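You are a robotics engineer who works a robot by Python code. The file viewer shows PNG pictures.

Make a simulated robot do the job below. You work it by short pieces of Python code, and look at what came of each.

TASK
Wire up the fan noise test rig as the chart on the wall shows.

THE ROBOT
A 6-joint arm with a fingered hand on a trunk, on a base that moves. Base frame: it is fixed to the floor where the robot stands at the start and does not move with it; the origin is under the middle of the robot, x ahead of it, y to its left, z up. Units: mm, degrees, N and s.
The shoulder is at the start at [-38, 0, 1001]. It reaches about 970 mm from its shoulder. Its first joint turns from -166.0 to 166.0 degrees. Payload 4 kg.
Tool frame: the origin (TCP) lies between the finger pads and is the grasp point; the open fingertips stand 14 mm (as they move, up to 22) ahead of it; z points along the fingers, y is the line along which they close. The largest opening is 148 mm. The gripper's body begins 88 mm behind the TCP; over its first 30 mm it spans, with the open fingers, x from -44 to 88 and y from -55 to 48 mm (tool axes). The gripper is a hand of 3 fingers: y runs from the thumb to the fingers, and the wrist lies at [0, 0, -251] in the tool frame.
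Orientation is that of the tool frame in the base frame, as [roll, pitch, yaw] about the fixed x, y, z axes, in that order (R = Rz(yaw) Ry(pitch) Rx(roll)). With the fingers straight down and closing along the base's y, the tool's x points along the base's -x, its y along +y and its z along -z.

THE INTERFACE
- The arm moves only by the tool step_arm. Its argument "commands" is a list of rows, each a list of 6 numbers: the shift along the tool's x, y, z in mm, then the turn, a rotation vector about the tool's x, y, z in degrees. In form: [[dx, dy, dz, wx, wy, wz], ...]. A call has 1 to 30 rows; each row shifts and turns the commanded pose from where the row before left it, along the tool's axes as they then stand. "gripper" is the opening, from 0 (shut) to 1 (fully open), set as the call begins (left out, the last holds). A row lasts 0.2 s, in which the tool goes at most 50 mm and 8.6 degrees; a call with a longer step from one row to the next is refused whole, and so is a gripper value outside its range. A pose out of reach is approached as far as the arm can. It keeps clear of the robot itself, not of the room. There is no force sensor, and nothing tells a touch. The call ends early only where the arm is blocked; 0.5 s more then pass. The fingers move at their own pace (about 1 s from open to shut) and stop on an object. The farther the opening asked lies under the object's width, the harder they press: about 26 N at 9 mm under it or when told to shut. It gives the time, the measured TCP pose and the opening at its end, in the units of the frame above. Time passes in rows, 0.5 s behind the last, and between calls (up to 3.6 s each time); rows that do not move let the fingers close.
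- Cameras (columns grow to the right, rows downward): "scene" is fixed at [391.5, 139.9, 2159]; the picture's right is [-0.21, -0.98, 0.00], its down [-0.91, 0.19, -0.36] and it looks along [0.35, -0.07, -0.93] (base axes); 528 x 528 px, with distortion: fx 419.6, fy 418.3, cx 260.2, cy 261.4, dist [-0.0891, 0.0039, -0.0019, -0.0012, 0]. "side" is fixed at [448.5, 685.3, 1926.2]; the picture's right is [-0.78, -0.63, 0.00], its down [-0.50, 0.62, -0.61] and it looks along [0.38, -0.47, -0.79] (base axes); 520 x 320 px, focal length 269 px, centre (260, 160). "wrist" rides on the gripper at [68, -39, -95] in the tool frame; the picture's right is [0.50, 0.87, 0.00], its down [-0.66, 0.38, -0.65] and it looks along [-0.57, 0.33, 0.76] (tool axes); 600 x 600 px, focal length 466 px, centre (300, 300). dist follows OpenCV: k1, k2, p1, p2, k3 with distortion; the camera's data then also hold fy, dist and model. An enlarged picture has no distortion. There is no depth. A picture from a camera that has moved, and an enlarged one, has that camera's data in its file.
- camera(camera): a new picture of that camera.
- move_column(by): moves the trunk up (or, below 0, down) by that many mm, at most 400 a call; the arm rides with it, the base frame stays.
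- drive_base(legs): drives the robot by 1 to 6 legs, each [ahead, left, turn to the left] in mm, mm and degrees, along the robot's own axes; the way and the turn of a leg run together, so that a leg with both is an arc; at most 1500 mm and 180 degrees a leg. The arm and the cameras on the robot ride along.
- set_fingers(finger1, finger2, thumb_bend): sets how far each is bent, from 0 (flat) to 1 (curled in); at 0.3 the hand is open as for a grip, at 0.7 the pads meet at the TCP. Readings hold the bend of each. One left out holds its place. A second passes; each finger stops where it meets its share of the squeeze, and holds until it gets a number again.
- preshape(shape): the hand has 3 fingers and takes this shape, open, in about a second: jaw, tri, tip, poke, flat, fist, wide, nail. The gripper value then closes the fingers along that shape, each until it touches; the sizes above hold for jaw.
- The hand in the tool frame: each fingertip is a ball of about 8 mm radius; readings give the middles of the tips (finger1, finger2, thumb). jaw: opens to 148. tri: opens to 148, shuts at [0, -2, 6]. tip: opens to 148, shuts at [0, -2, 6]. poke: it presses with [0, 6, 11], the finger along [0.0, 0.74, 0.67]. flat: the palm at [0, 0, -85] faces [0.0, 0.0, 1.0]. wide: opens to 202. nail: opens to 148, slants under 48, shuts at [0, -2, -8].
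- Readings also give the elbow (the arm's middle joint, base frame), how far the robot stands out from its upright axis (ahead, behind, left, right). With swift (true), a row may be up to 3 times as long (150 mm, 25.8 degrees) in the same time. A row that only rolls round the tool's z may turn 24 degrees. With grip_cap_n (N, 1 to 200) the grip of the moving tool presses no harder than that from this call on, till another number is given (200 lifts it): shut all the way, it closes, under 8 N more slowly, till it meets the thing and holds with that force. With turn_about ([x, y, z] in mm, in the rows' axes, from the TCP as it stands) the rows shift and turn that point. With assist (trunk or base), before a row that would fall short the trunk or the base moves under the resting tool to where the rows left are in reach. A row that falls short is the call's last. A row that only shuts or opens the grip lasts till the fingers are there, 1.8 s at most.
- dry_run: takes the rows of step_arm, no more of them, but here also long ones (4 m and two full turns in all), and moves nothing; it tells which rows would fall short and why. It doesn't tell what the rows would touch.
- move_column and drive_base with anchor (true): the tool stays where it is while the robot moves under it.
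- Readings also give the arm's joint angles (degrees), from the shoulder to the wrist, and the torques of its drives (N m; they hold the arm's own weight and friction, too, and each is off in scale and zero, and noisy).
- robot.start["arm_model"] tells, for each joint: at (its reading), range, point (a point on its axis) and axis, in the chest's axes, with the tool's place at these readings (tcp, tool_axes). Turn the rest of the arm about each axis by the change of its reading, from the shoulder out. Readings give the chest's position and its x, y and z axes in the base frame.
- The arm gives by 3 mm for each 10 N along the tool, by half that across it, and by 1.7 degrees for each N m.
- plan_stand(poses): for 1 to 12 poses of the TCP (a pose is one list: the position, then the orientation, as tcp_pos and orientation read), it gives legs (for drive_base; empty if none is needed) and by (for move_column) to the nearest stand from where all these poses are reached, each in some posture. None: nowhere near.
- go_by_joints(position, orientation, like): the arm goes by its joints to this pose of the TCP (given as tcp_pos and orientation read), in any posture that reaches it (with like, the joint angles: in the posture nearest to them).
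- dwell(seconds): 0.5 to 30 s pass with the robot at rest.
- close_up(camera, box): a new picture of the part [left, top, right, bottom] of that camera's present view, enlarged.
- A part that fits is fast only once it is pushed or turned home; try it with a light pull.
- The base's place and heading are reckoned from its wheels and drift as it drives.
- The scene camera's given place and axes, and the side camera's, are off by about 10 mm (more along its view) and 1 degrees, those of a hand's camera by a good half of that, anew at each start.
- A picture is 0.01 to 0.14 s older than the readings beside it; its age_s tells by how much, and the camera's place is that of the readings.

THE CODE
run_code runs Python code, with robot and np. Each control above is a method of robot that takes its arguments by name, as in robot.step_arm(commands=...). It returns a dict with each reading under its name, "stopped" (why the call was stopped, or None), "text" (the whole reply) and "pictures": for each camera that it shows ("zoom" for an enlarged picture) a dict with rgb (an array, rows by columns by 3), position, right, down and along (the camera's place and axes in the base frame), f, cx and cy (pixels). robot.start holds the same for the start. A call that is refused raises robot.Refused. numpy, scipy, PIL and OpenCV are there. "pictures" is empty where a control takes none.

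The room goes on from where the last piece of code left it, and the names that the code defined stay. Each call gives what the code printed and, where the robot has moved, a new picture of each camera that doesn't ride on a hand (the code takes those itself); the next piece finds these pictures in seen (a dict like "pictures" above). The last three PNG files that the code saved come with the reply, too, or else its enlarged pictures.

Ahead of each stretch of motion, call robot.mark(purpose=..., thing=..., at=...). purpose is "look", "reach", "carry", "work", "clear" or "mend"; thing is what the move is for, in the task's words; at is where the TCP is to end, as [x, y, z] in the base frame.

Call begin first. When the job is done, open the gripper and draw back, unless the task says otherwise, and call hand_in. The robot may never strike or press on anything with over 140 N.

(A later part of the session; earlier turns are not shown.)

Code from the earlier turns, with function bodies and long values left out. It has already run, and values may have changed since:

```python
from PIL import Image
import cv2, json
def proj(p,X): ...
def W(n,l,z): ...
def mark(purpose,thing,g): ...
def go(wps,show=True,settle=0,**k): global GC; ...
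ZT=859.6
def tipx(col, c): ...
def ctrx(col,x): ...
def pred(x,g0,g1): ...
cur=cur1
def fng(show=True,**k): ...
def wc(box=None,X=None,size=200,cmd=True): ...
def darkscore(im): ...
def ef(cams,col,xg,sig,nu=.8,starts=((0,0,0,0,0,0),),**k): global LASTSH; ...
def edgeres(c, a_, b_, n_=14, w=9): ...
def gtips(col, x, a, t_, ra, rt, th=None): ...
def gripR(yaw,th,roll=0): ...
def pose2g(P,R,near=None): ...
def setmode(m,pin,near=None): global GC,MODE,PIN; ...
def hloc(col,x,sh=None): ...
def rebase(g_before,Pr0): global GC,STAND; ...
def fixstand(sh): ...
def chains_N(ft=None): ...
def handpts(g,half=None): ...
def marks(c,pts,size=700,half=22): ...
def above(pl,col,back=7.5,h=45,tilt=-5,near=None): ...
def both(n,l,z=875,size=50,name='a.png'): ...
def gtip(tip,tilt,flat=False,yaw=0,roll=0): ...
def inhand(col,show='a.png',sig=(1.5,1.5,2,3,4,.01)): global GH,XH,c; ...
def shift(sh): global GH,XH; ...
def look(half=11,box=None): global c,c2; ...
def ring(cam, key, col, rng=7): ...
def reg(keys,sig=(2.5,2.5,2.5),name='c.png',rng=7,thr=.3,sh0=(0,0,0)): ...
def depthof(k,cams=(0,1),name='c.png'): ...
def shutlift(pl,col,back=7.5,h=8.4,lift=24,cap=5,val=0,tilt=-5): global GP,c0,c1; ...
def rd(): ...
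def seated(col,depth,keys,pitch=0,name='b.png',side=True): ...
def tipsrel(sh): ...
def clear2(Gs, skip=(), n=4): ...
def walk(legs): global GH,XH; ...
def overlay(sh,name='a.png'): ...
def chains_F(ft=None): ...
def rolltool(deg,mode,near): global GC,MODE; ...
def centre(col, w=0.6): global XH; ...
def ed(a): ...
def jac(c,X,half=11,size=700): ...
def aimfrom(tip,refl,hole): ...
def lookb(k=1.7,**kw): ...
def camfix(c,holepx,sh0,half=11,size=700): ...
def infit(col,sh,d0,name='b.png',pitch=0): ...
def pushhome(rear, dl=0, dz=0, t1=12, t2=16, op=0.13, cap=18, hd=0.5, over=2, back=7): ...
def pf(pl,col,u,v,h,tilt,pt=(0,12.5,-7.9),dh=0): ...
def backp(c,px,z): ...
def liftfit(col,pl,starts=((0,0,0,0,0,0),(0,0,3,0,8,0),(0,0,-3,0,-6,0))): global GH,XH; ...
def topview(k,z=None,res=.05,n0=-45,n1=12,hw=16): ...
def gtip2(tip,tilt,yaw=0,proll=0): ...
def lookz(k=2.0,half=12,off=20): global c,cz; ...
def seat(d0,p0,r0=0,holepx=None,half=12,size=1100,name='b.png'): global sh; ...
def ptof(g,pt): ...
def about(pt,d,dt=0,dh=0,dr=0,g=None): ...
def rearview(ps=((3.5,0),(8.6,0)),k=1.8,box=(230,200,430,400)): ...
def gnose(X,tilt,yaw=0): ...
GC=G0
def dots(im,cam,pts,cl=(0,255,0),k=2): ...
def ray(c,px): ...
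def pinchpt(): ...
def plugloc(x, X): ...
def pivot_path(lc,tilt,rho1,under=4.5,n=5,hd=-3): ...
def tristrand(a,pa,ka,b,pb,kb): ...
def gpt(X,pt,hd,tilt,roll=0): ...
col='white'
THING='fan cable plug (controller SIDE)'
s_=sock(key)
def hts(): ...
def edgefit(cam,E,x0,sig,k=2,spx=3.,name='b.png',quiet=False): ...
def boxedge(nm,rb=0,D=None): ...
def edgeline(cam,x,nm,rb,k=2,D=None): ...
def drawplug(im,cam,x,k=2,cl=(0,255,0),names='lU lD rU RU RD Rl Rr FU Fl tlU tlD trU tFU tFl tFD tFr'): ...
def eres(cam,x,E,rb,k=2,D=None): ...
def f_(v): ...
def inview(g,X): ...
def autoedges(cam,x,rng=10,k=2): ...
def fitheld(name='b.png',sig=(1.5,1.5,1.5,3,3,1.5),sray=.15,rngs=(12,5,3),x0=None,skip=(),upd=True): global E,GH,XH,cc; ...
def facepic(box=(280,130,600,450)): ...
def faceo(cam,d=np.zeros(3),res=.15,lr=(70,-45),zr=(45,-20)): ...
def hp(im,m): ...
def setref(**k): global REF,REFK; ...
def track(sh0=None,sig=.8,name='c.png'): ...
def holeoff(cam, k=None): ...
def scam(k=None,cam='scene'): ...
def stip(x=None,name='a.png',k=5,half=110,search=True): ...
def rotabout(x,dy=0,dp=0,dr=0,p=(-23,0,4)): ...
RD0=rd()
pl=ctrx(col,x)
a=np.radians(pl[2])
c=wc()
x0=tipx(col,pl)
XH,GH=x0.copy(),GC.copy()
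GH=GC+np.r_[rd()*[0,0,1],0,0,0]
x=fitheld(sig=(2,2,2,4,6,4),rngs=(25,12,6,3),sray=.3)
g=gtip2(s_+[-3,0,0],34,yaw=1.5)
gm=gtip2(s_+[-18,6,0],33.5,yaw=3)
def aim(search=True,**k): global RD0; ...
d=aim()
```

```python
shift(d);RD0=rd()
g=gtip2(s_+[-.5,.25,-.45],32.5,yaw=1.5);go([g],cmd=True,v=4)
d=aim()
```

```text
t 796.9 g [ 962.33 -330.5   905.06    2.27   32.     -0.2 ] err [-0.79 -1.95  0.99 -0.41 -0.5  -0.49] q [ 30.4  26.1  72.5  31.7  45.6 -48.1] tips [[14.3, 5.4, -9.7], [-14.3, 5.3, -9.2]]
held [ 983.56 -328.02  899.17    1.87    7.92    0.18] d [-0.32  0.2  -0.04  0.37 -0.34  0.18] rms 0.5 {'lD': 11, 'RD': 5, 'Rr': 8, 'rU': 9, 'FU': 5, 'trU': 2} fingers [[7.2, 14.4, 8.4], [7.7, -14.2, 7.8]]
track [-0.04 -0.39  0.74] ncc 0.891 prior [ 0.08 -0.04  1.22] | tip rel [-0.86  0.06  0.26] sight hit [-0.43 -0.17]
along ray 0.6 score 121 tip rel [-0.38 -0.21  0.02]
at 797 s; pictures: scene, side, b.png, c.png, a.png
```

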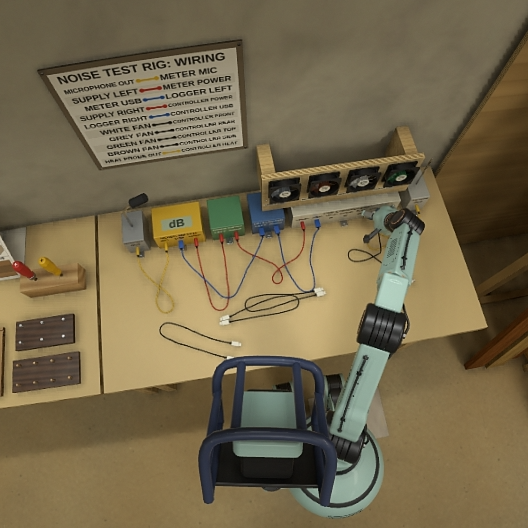

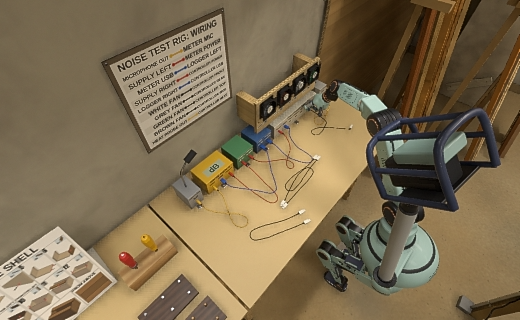

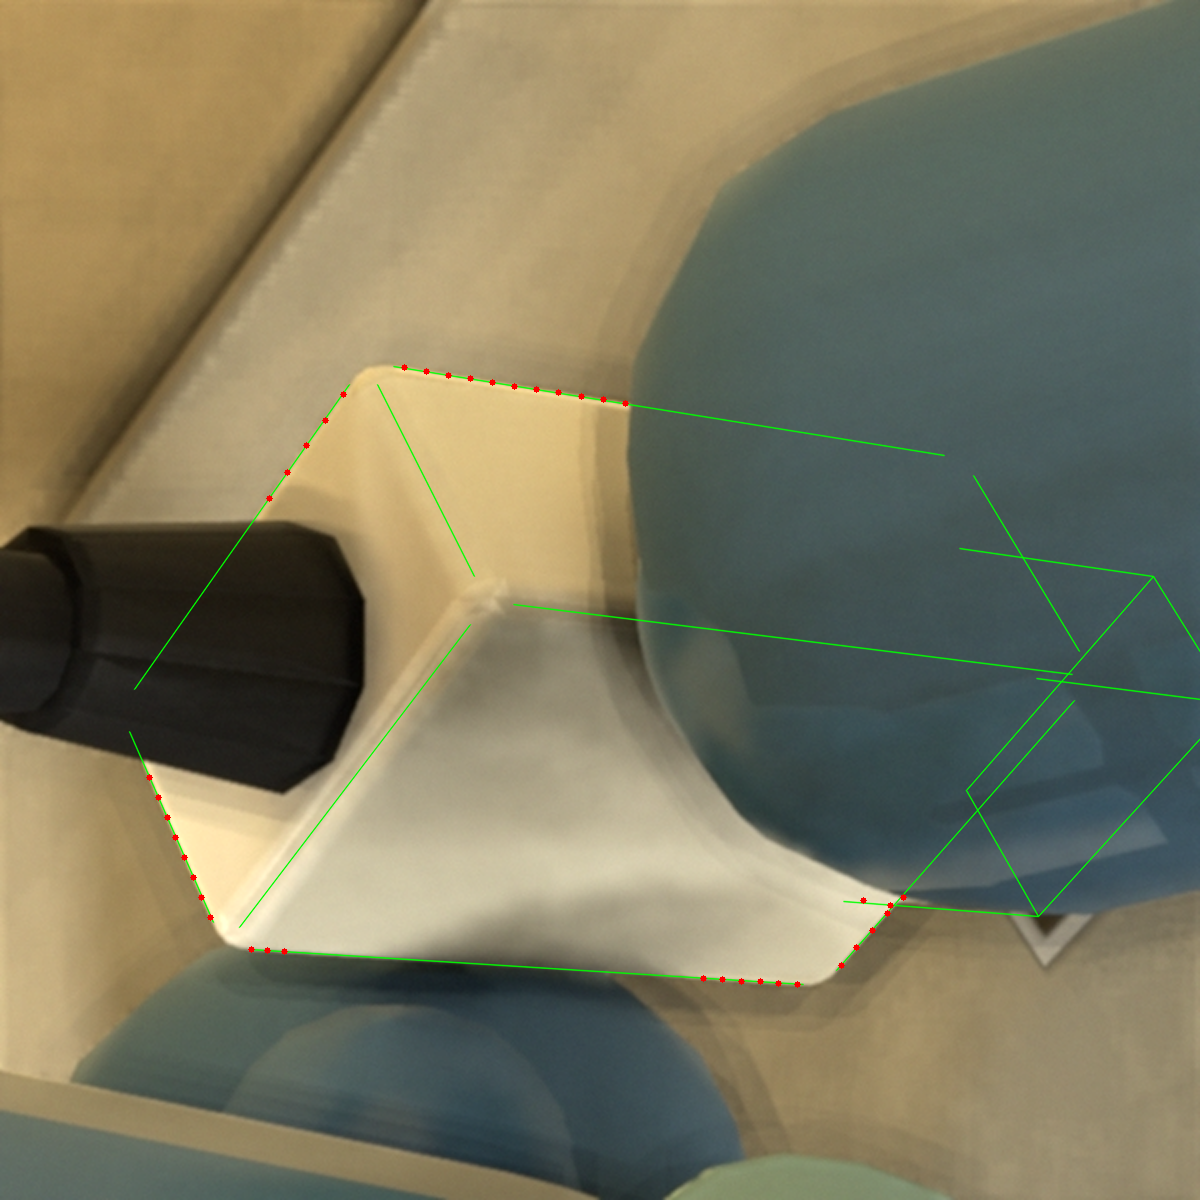

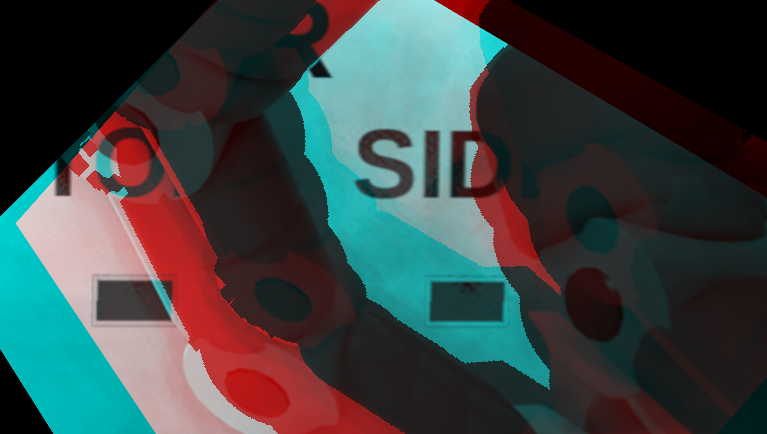

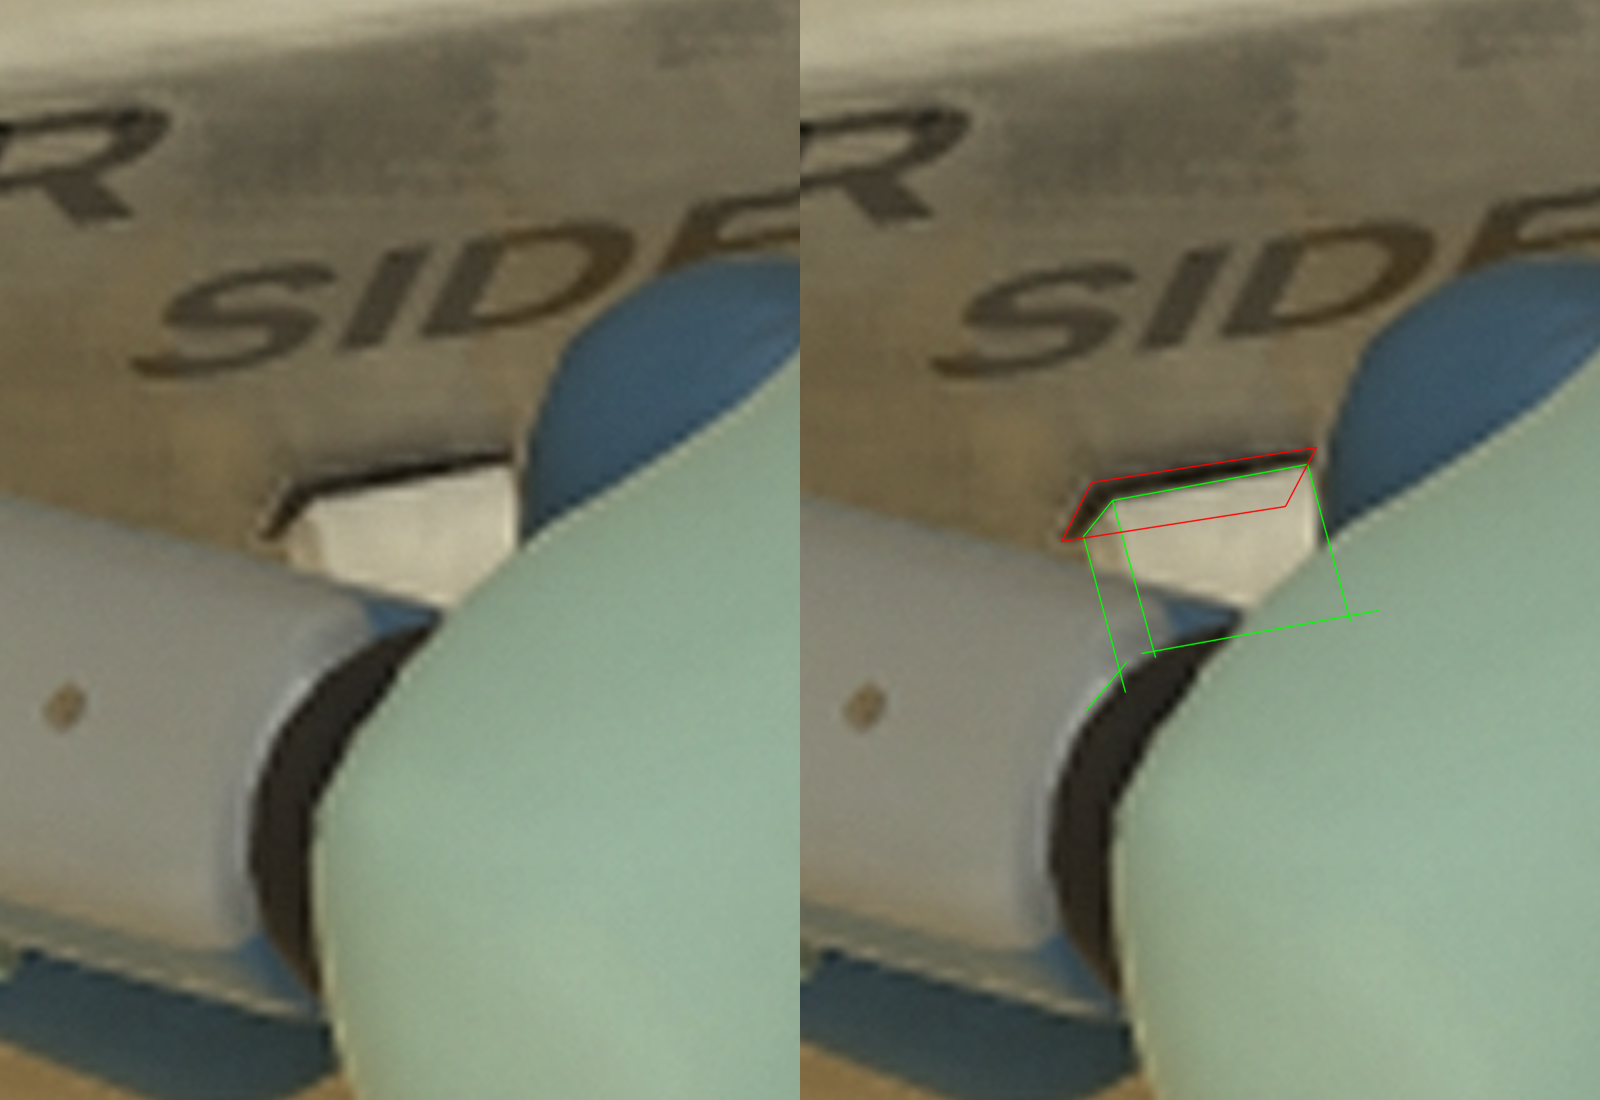

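```python
shift(d*.7);RD0=rd()
g=gtip2(s_+[4,0.1,.1],32,yaw=1.2);mark('work',THING,g);go([g],cmd=True,v=3)
d=aim(search=False);print(cur['joint torques'],clear2([GC]))
```

```text
t 797.6 g [ 965.98 -329.55  904.44    1.77   31.5    -0.1 ] err [-2.   -0.91 -0.39 -0.22 -0.5  -0.22] q [ 29.9  26.6  71.2  30.3  46.1 -46.1] tips [[14.3, 5.4, -9.7], [-14.3, 4.4, -10.4]]
held [ 988.8  -330.1   900.2    -4.9     7.82    3.95] d [ 0.42 -1.73  0.44 -6.1   0.4   3.95] rms 1.4 {'lD': 8, 'RD': 1, 'Rr': 4, 'rU': 8, 'trU': 6, 'tFU': 1} fingers [[5.3, 14.1, 7.4], [7.5, -14.4, 9.1]]
track [-1.02  0.96 -0.39] ncc 0.888 prior [-0.91  0.46 -0.81] | tip rel [ 3.39 -0.67  0.15] sight hit [1.36 1.85]
along ray 0 score 2 tip rel [ 3.39 -0.67  0.15]
[3.18, -21.74, 0.38, -8.28, 0.6, -0.58, 0.08] [(4.1, 'device', 'f2dip'), (5.5, 'device', 'f1dip'), (6.6, 'device', 'thtip'), (8.4, 'c_heat', 'f2dip')]
at 798 s; pictures: scene, side, b.png, c.png, a.png
```

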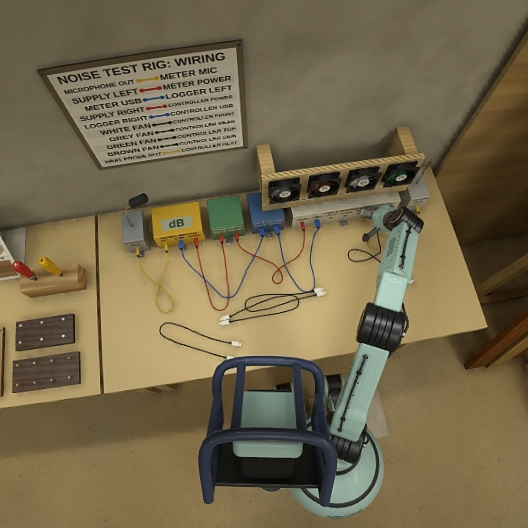

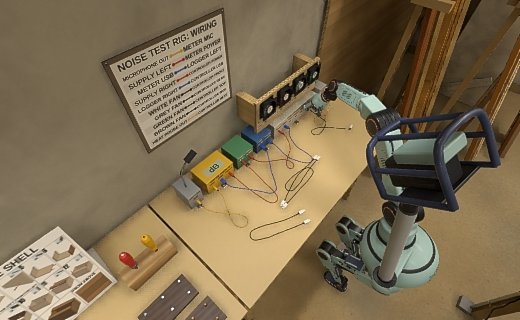

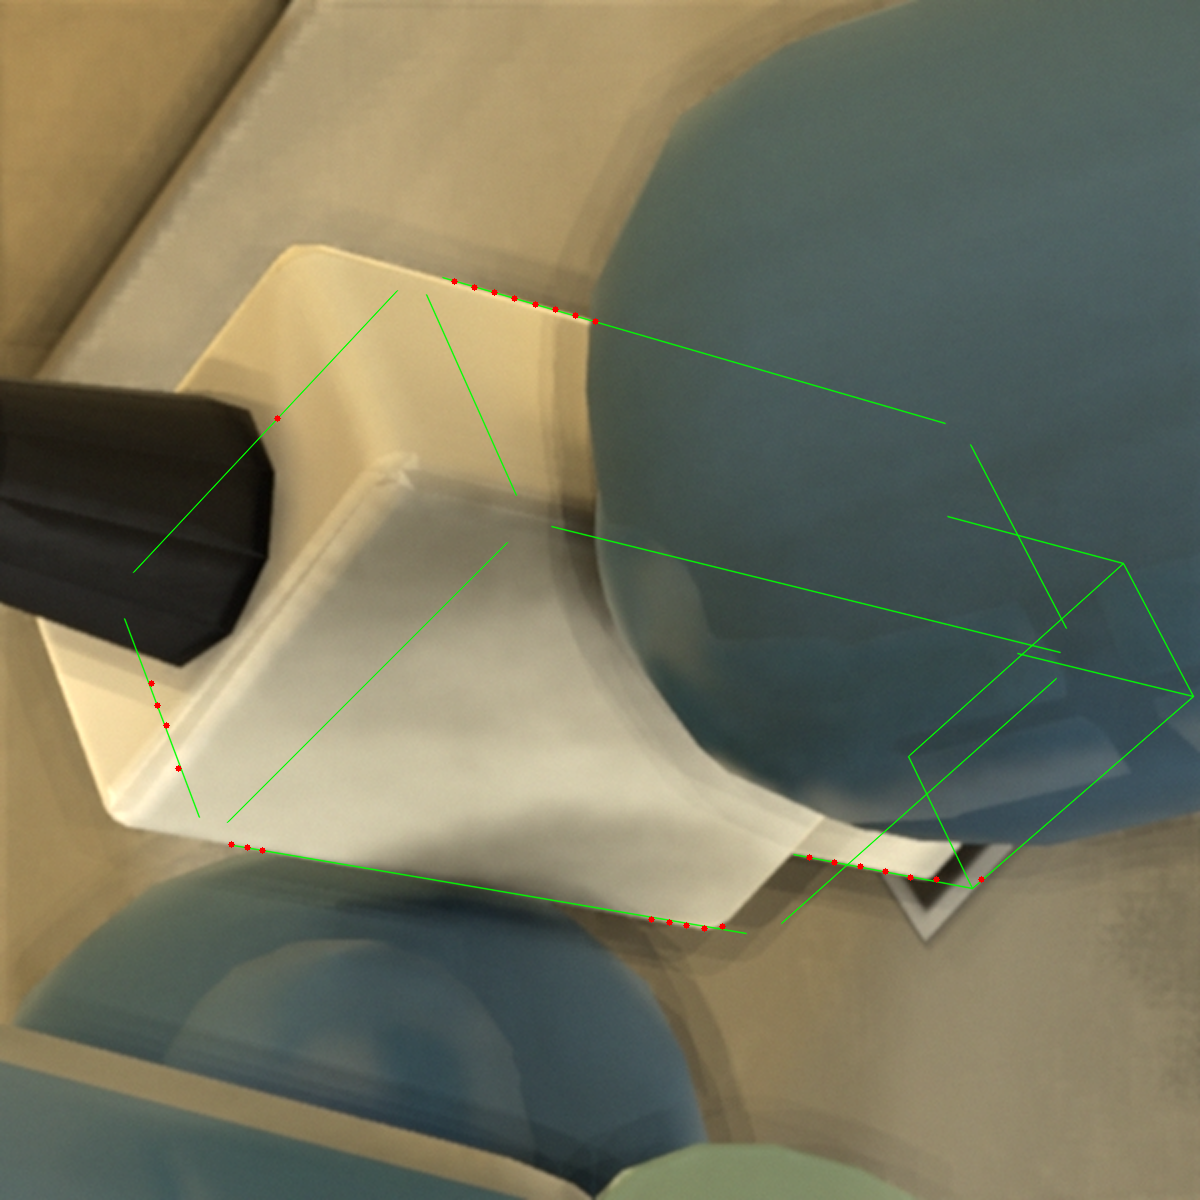

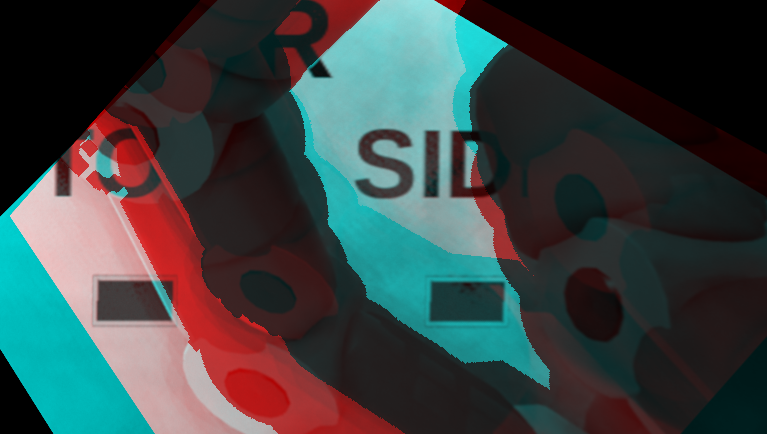

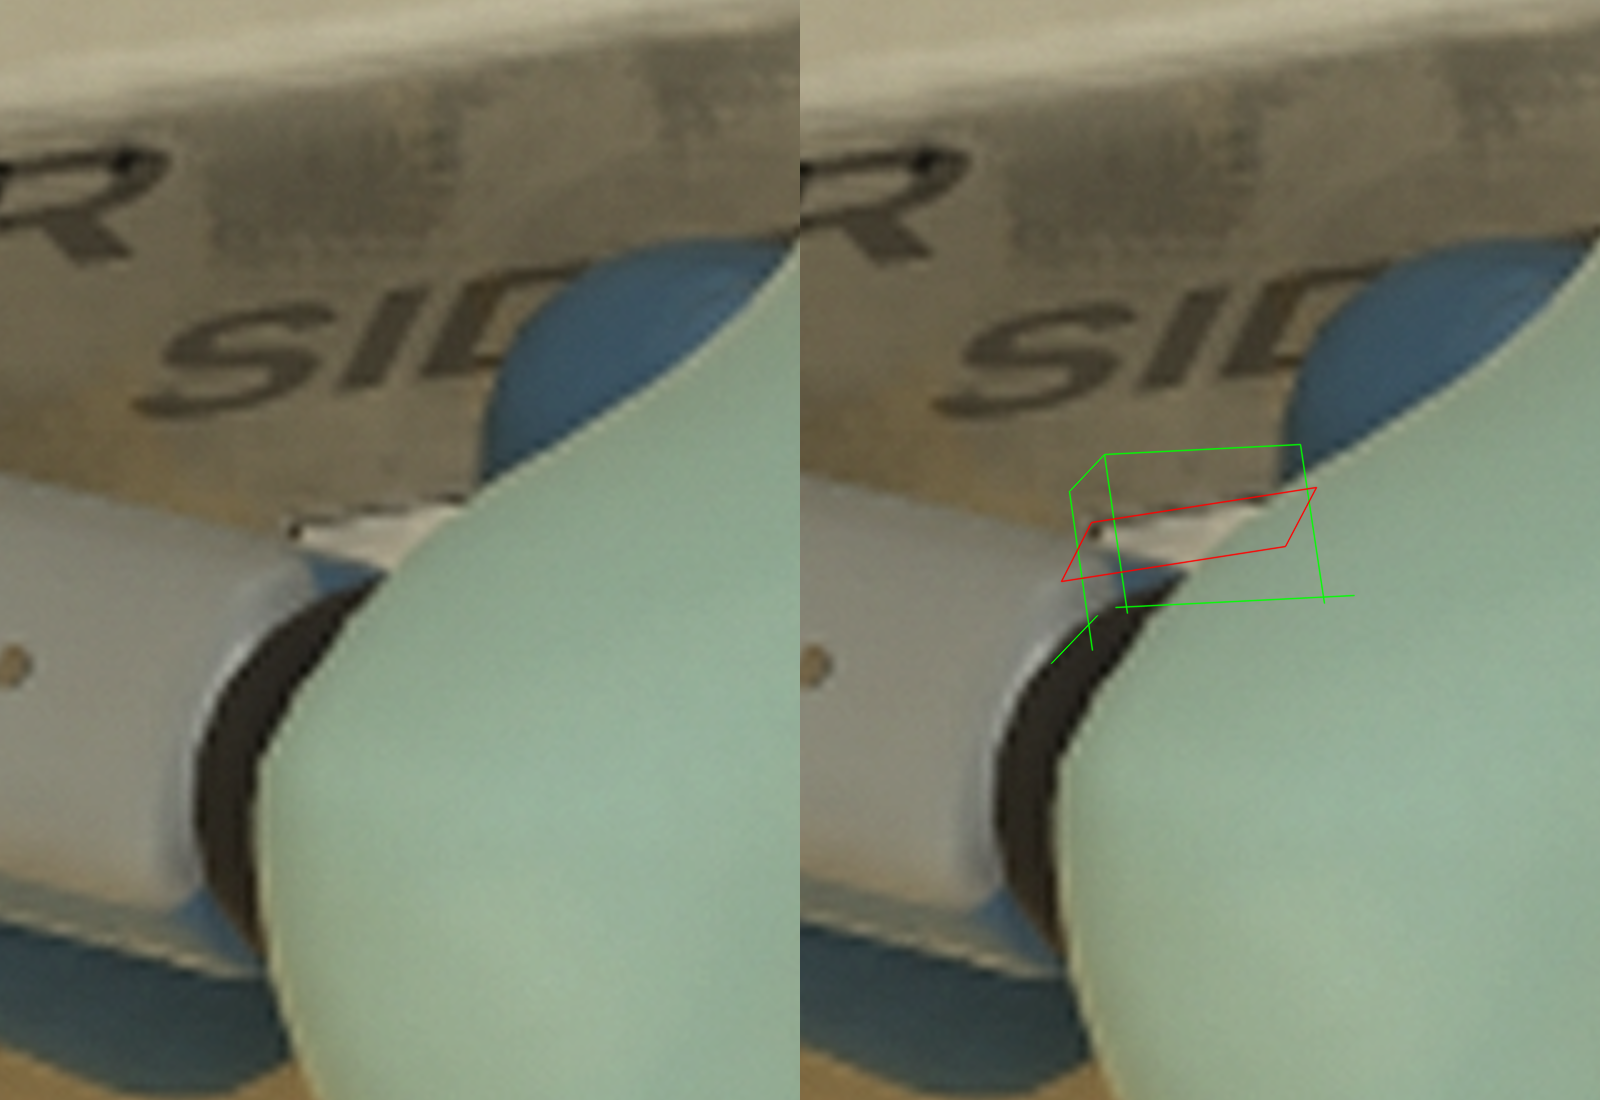

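```python
xb=pred(XH,GH,GC);xb[:3]=s_+[.2,0,.2];xb[3:]=[-3,9,1]
x=fitheld(x0=xb,sig=(2,2,2,4,6,4),rngs=(20,10,5,3),sray=.5);print(x[:3]-s_);d=stip(search=False)
cz=wc(X=W(*s_),size=100);k=4;im=cv2.resize(np.clip(cz['rgb']*1.6,0,255).astype(np.uint8),None,fx=k,fy=k,interpolation=cv2.INTER_CUBIC);raw=im.copy();drawplug(im,cz,x,k)
def drawhole(im,cam,k):
    poly=proj(cam,np.array([W(*(s_+[0,a*5.5,b*3])) for a,b in ((1,1),(-1,1),(-1,-1),(1,-1))]))*k+(k-1)/2;cv2.polylines(im,[poly.round().astype(np.int32)],True,(255,0,0),1,cv2.LINE_AA)
drawhole(im,cz,k);Image.fromarray(np.hstack([raw[750:1850,650:1600],im[750:1850,650:1600]])).save('c.png')
```

```text
held [ 984.94 -328.24  900.04   -2.14   10.79    0.52] d [ 0.36  0.23  0.18  0.86  1.79 -0.48] rms 0.7 {'lD': 12, 'RD': 5, 'Rr': 9, 'rU': 9, 'FU': 6, 'trU': 7} fingers [[9.2, 14.0, 8.6], [10.0, -14.6, 8.7]]
[0.56 0.23 0.38]
along ray 0 score 23 tip rel [0.56 0.23 0.38]
at 798 s; pictures: b.png, a.png, c.png
```

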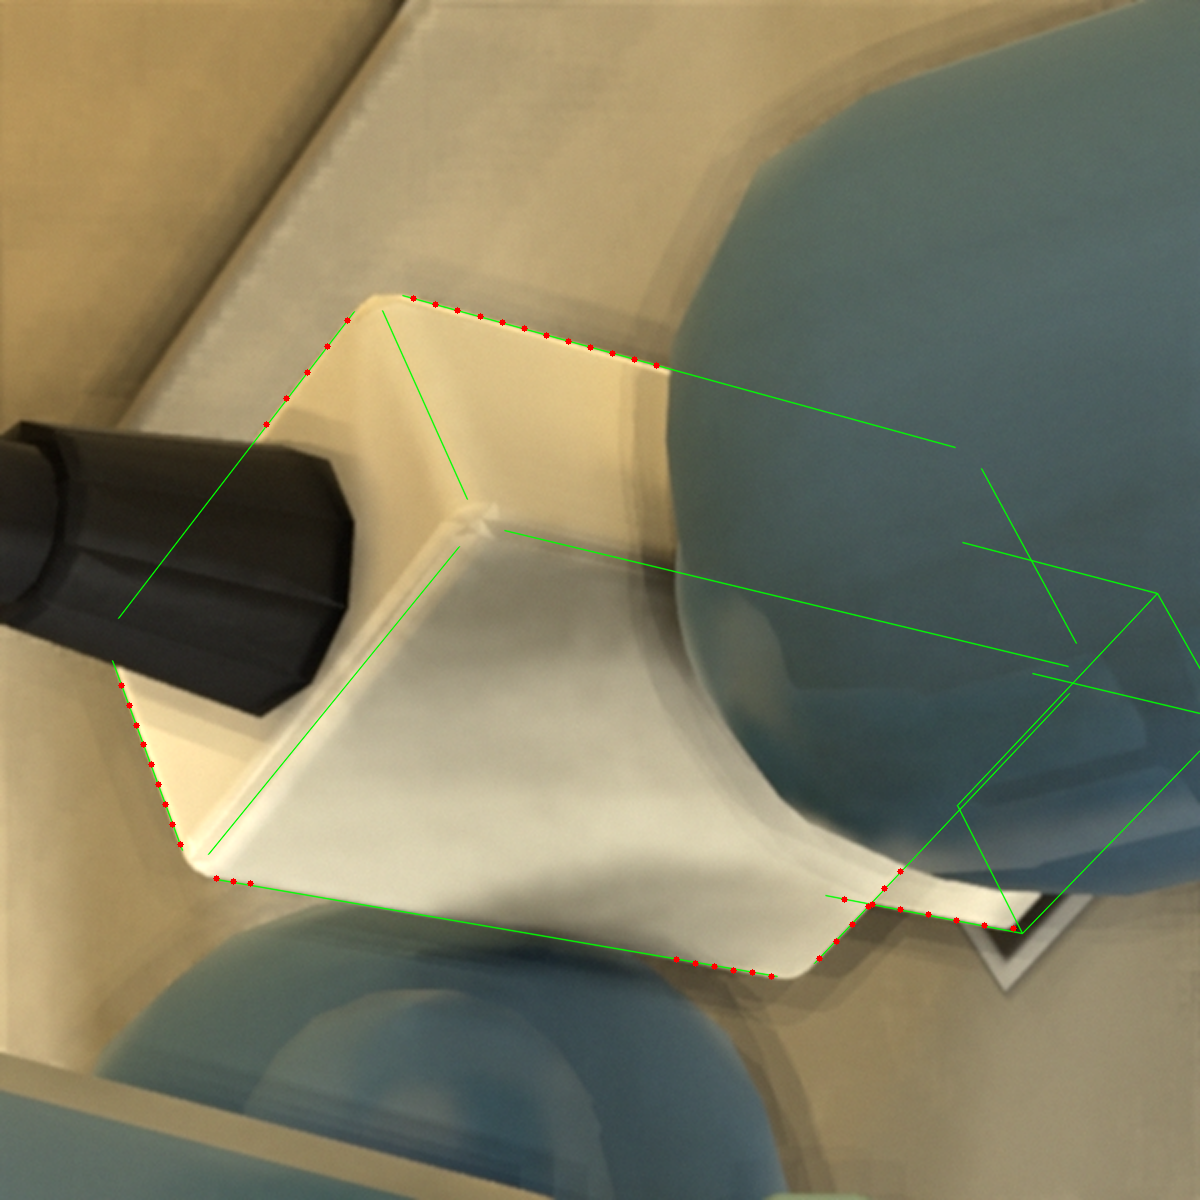

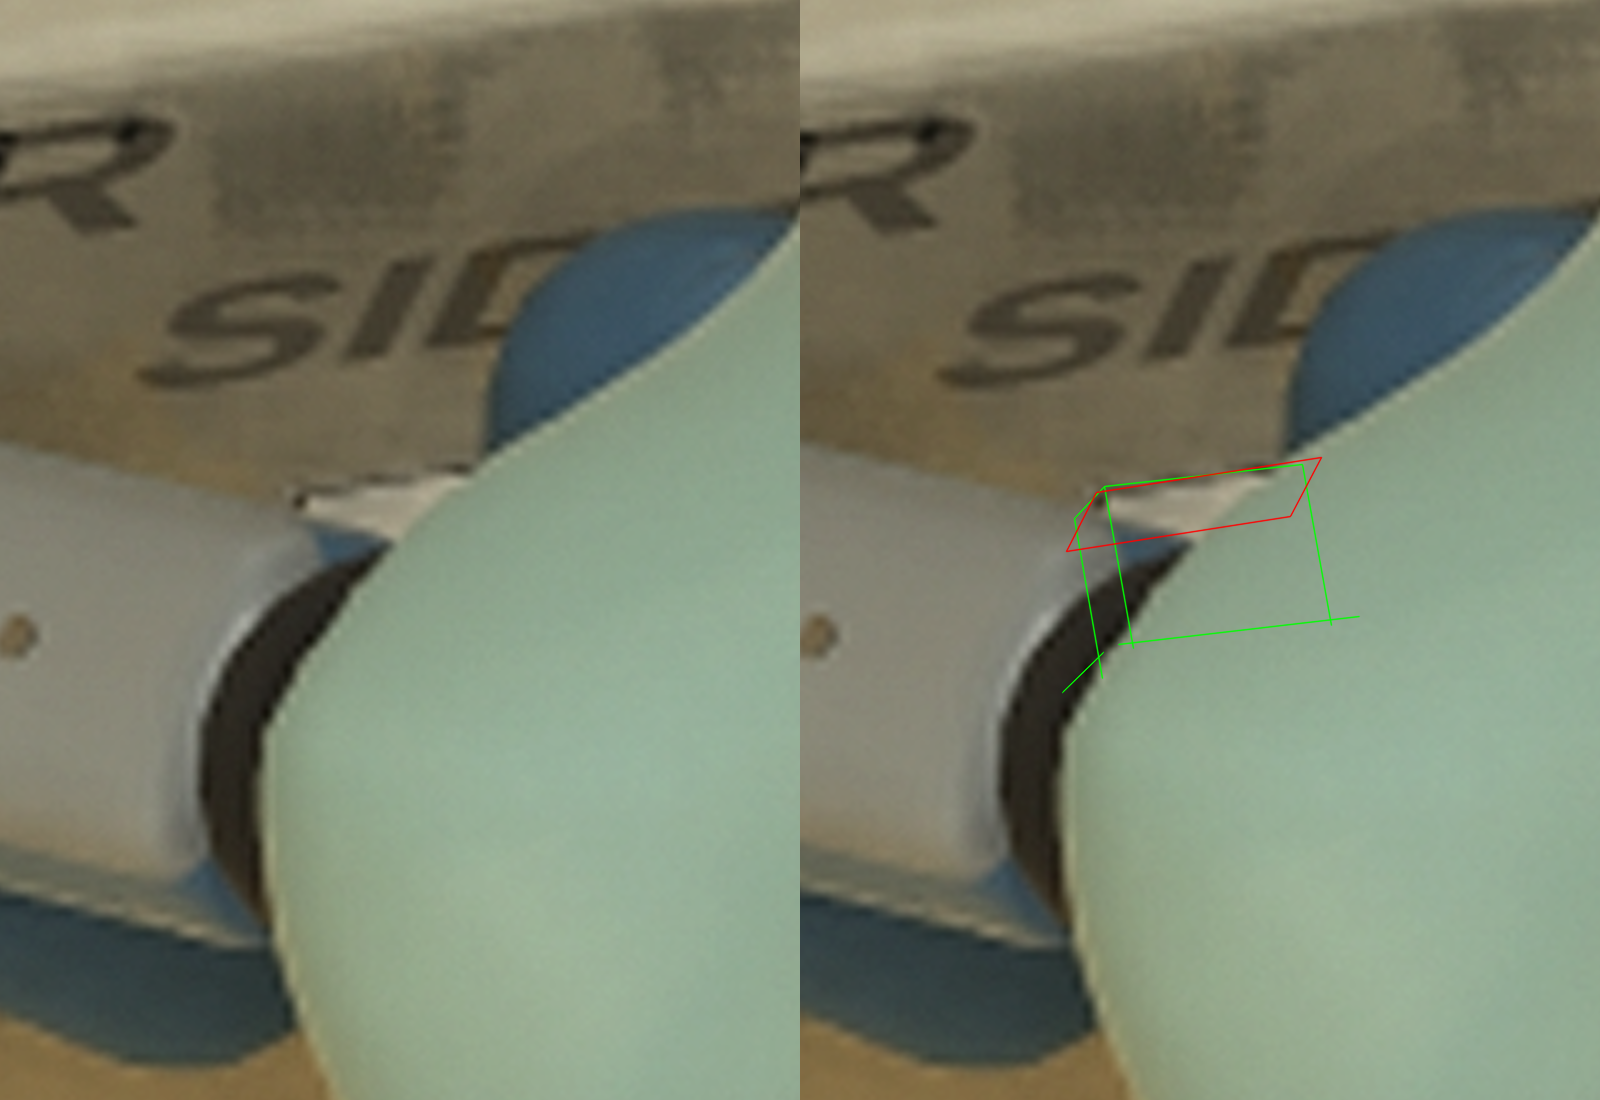

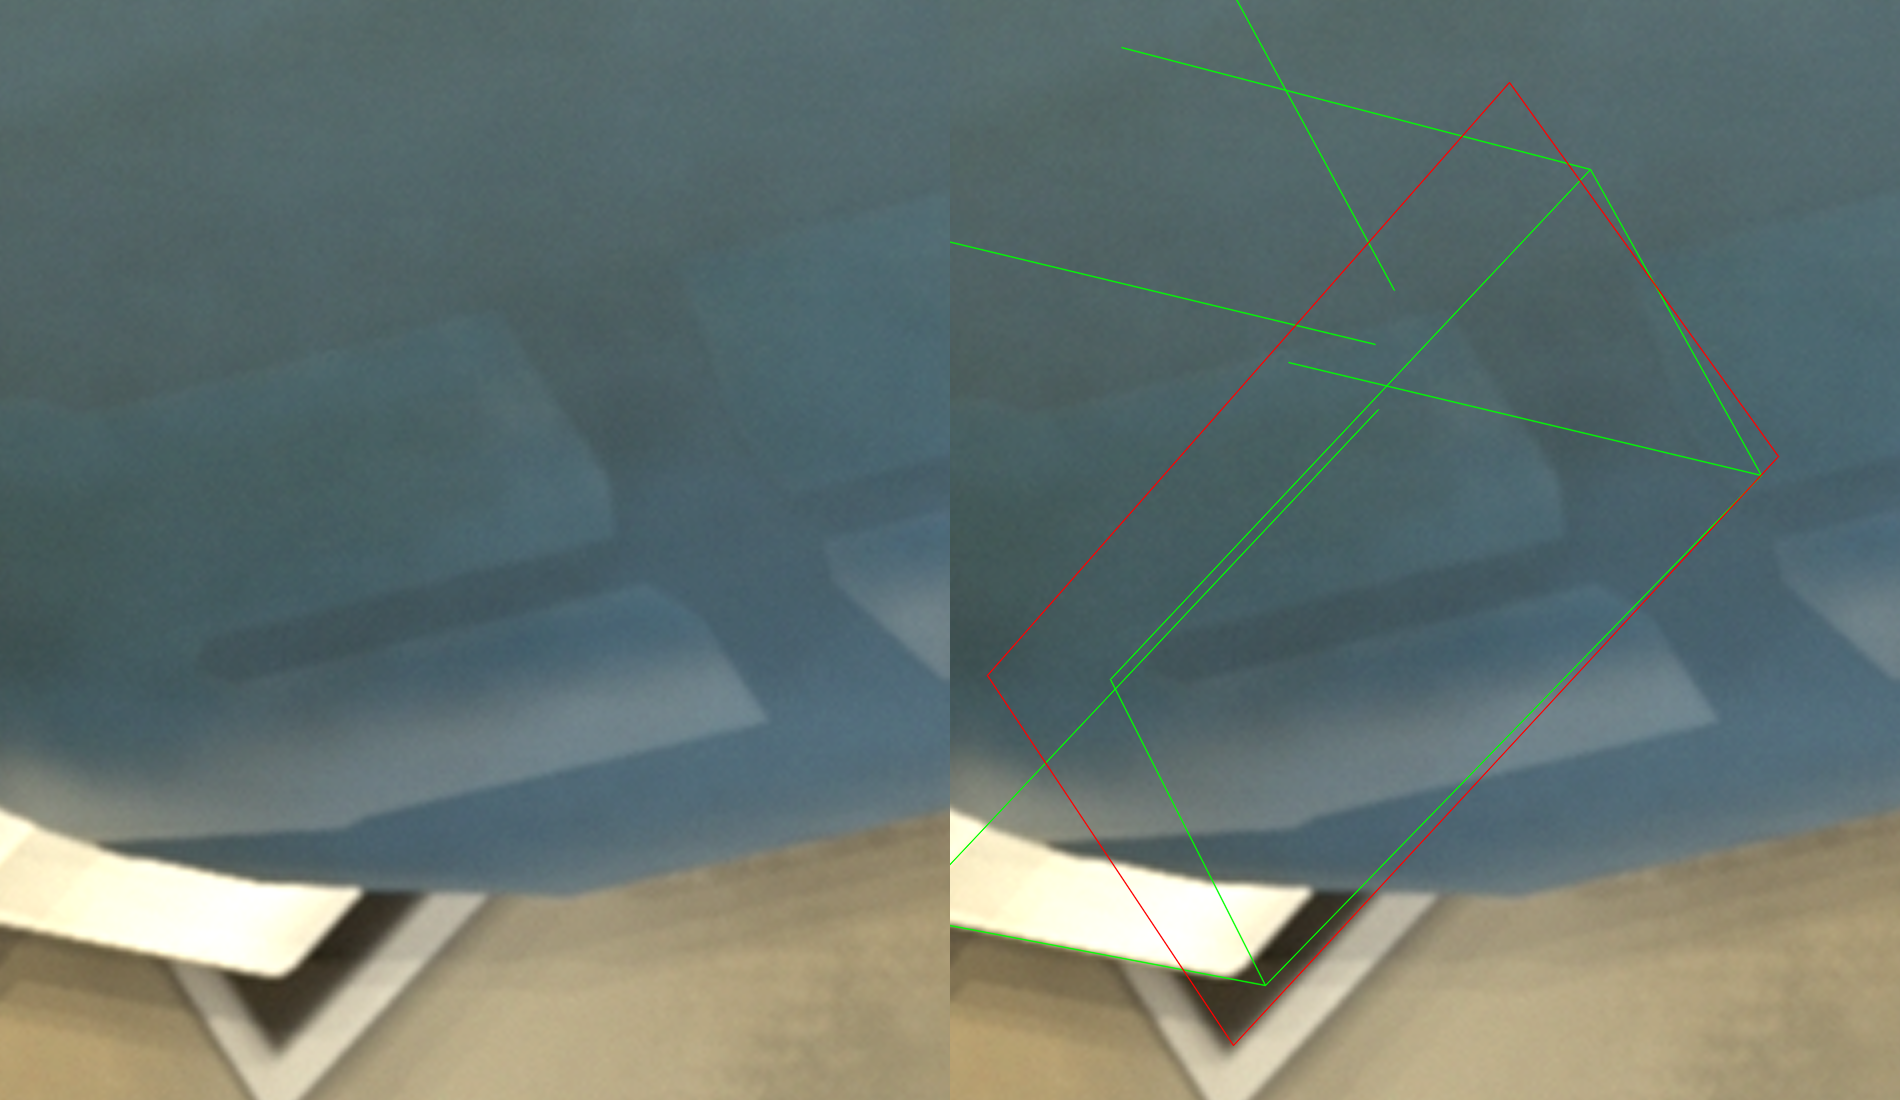

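```python
go([GC+[1.0,-.8,3.8,0,0,0]],cmd=True,v=2)
d=track(rd()-RD0);shift(d);RD0=rd()
xb=x.copy();xb[:3]=s_+[1.5,0,0];xb[3:]=[-1,3,0]
x=fitheld(x0=xb,sig=(2,2,2,4,6,4),rngs=(30,15,7,3),sray=.5);print(x[:3]-s_,cur['joint torques'],cur['fingertips']);d=stip(search=False)
```

```text
t 798.6 g [ 966.23 -330.53  908.74    1.77   31.5    -0.1 ] err [-1.72 -2.05  0.5  -0.22 -0.5  -0.22] q [ 30.   26.8  70.3  30.   46.8 -45.7] tips [[14.3, 5.4, -9.7], [-14.1, 6.1, -11.0]]
track [ 0.28 -0.02  0.48] ncc 0.873 prior [-0.75 -0.19  0.5 ] | tip rel [ 1.83 -0.59  4.66] sight hit [0.52 5.6 ]
held [ 985.05 -328.53  900.39    0.8     0.96   -5.45] d [-0.83 -0.06  0.74  1.8  -2.04 -5.45] rms 2.3 {'lD': 8, 'RD': 1, 'Rr': 6, 'rU': 8, 'FU': 4} fingers [[9.9, 13.6, 10.4], [10.5, -14.8, 9.1]]
[ 0.67 -0.06  0.74] [3.31, -21.67, 0.54, -7.48, 0.53, -0.6, 0.05] [[14.3, 5.4, -9.7], [-14.1, 6.1, -11.0], [0.0, 26.8, -43.9]]
along ray 0 score -2 tip rel [ 0.67 -0.06  0.74]
at 799 s; pictures: scene, side, c.png, b.png, a.png
```

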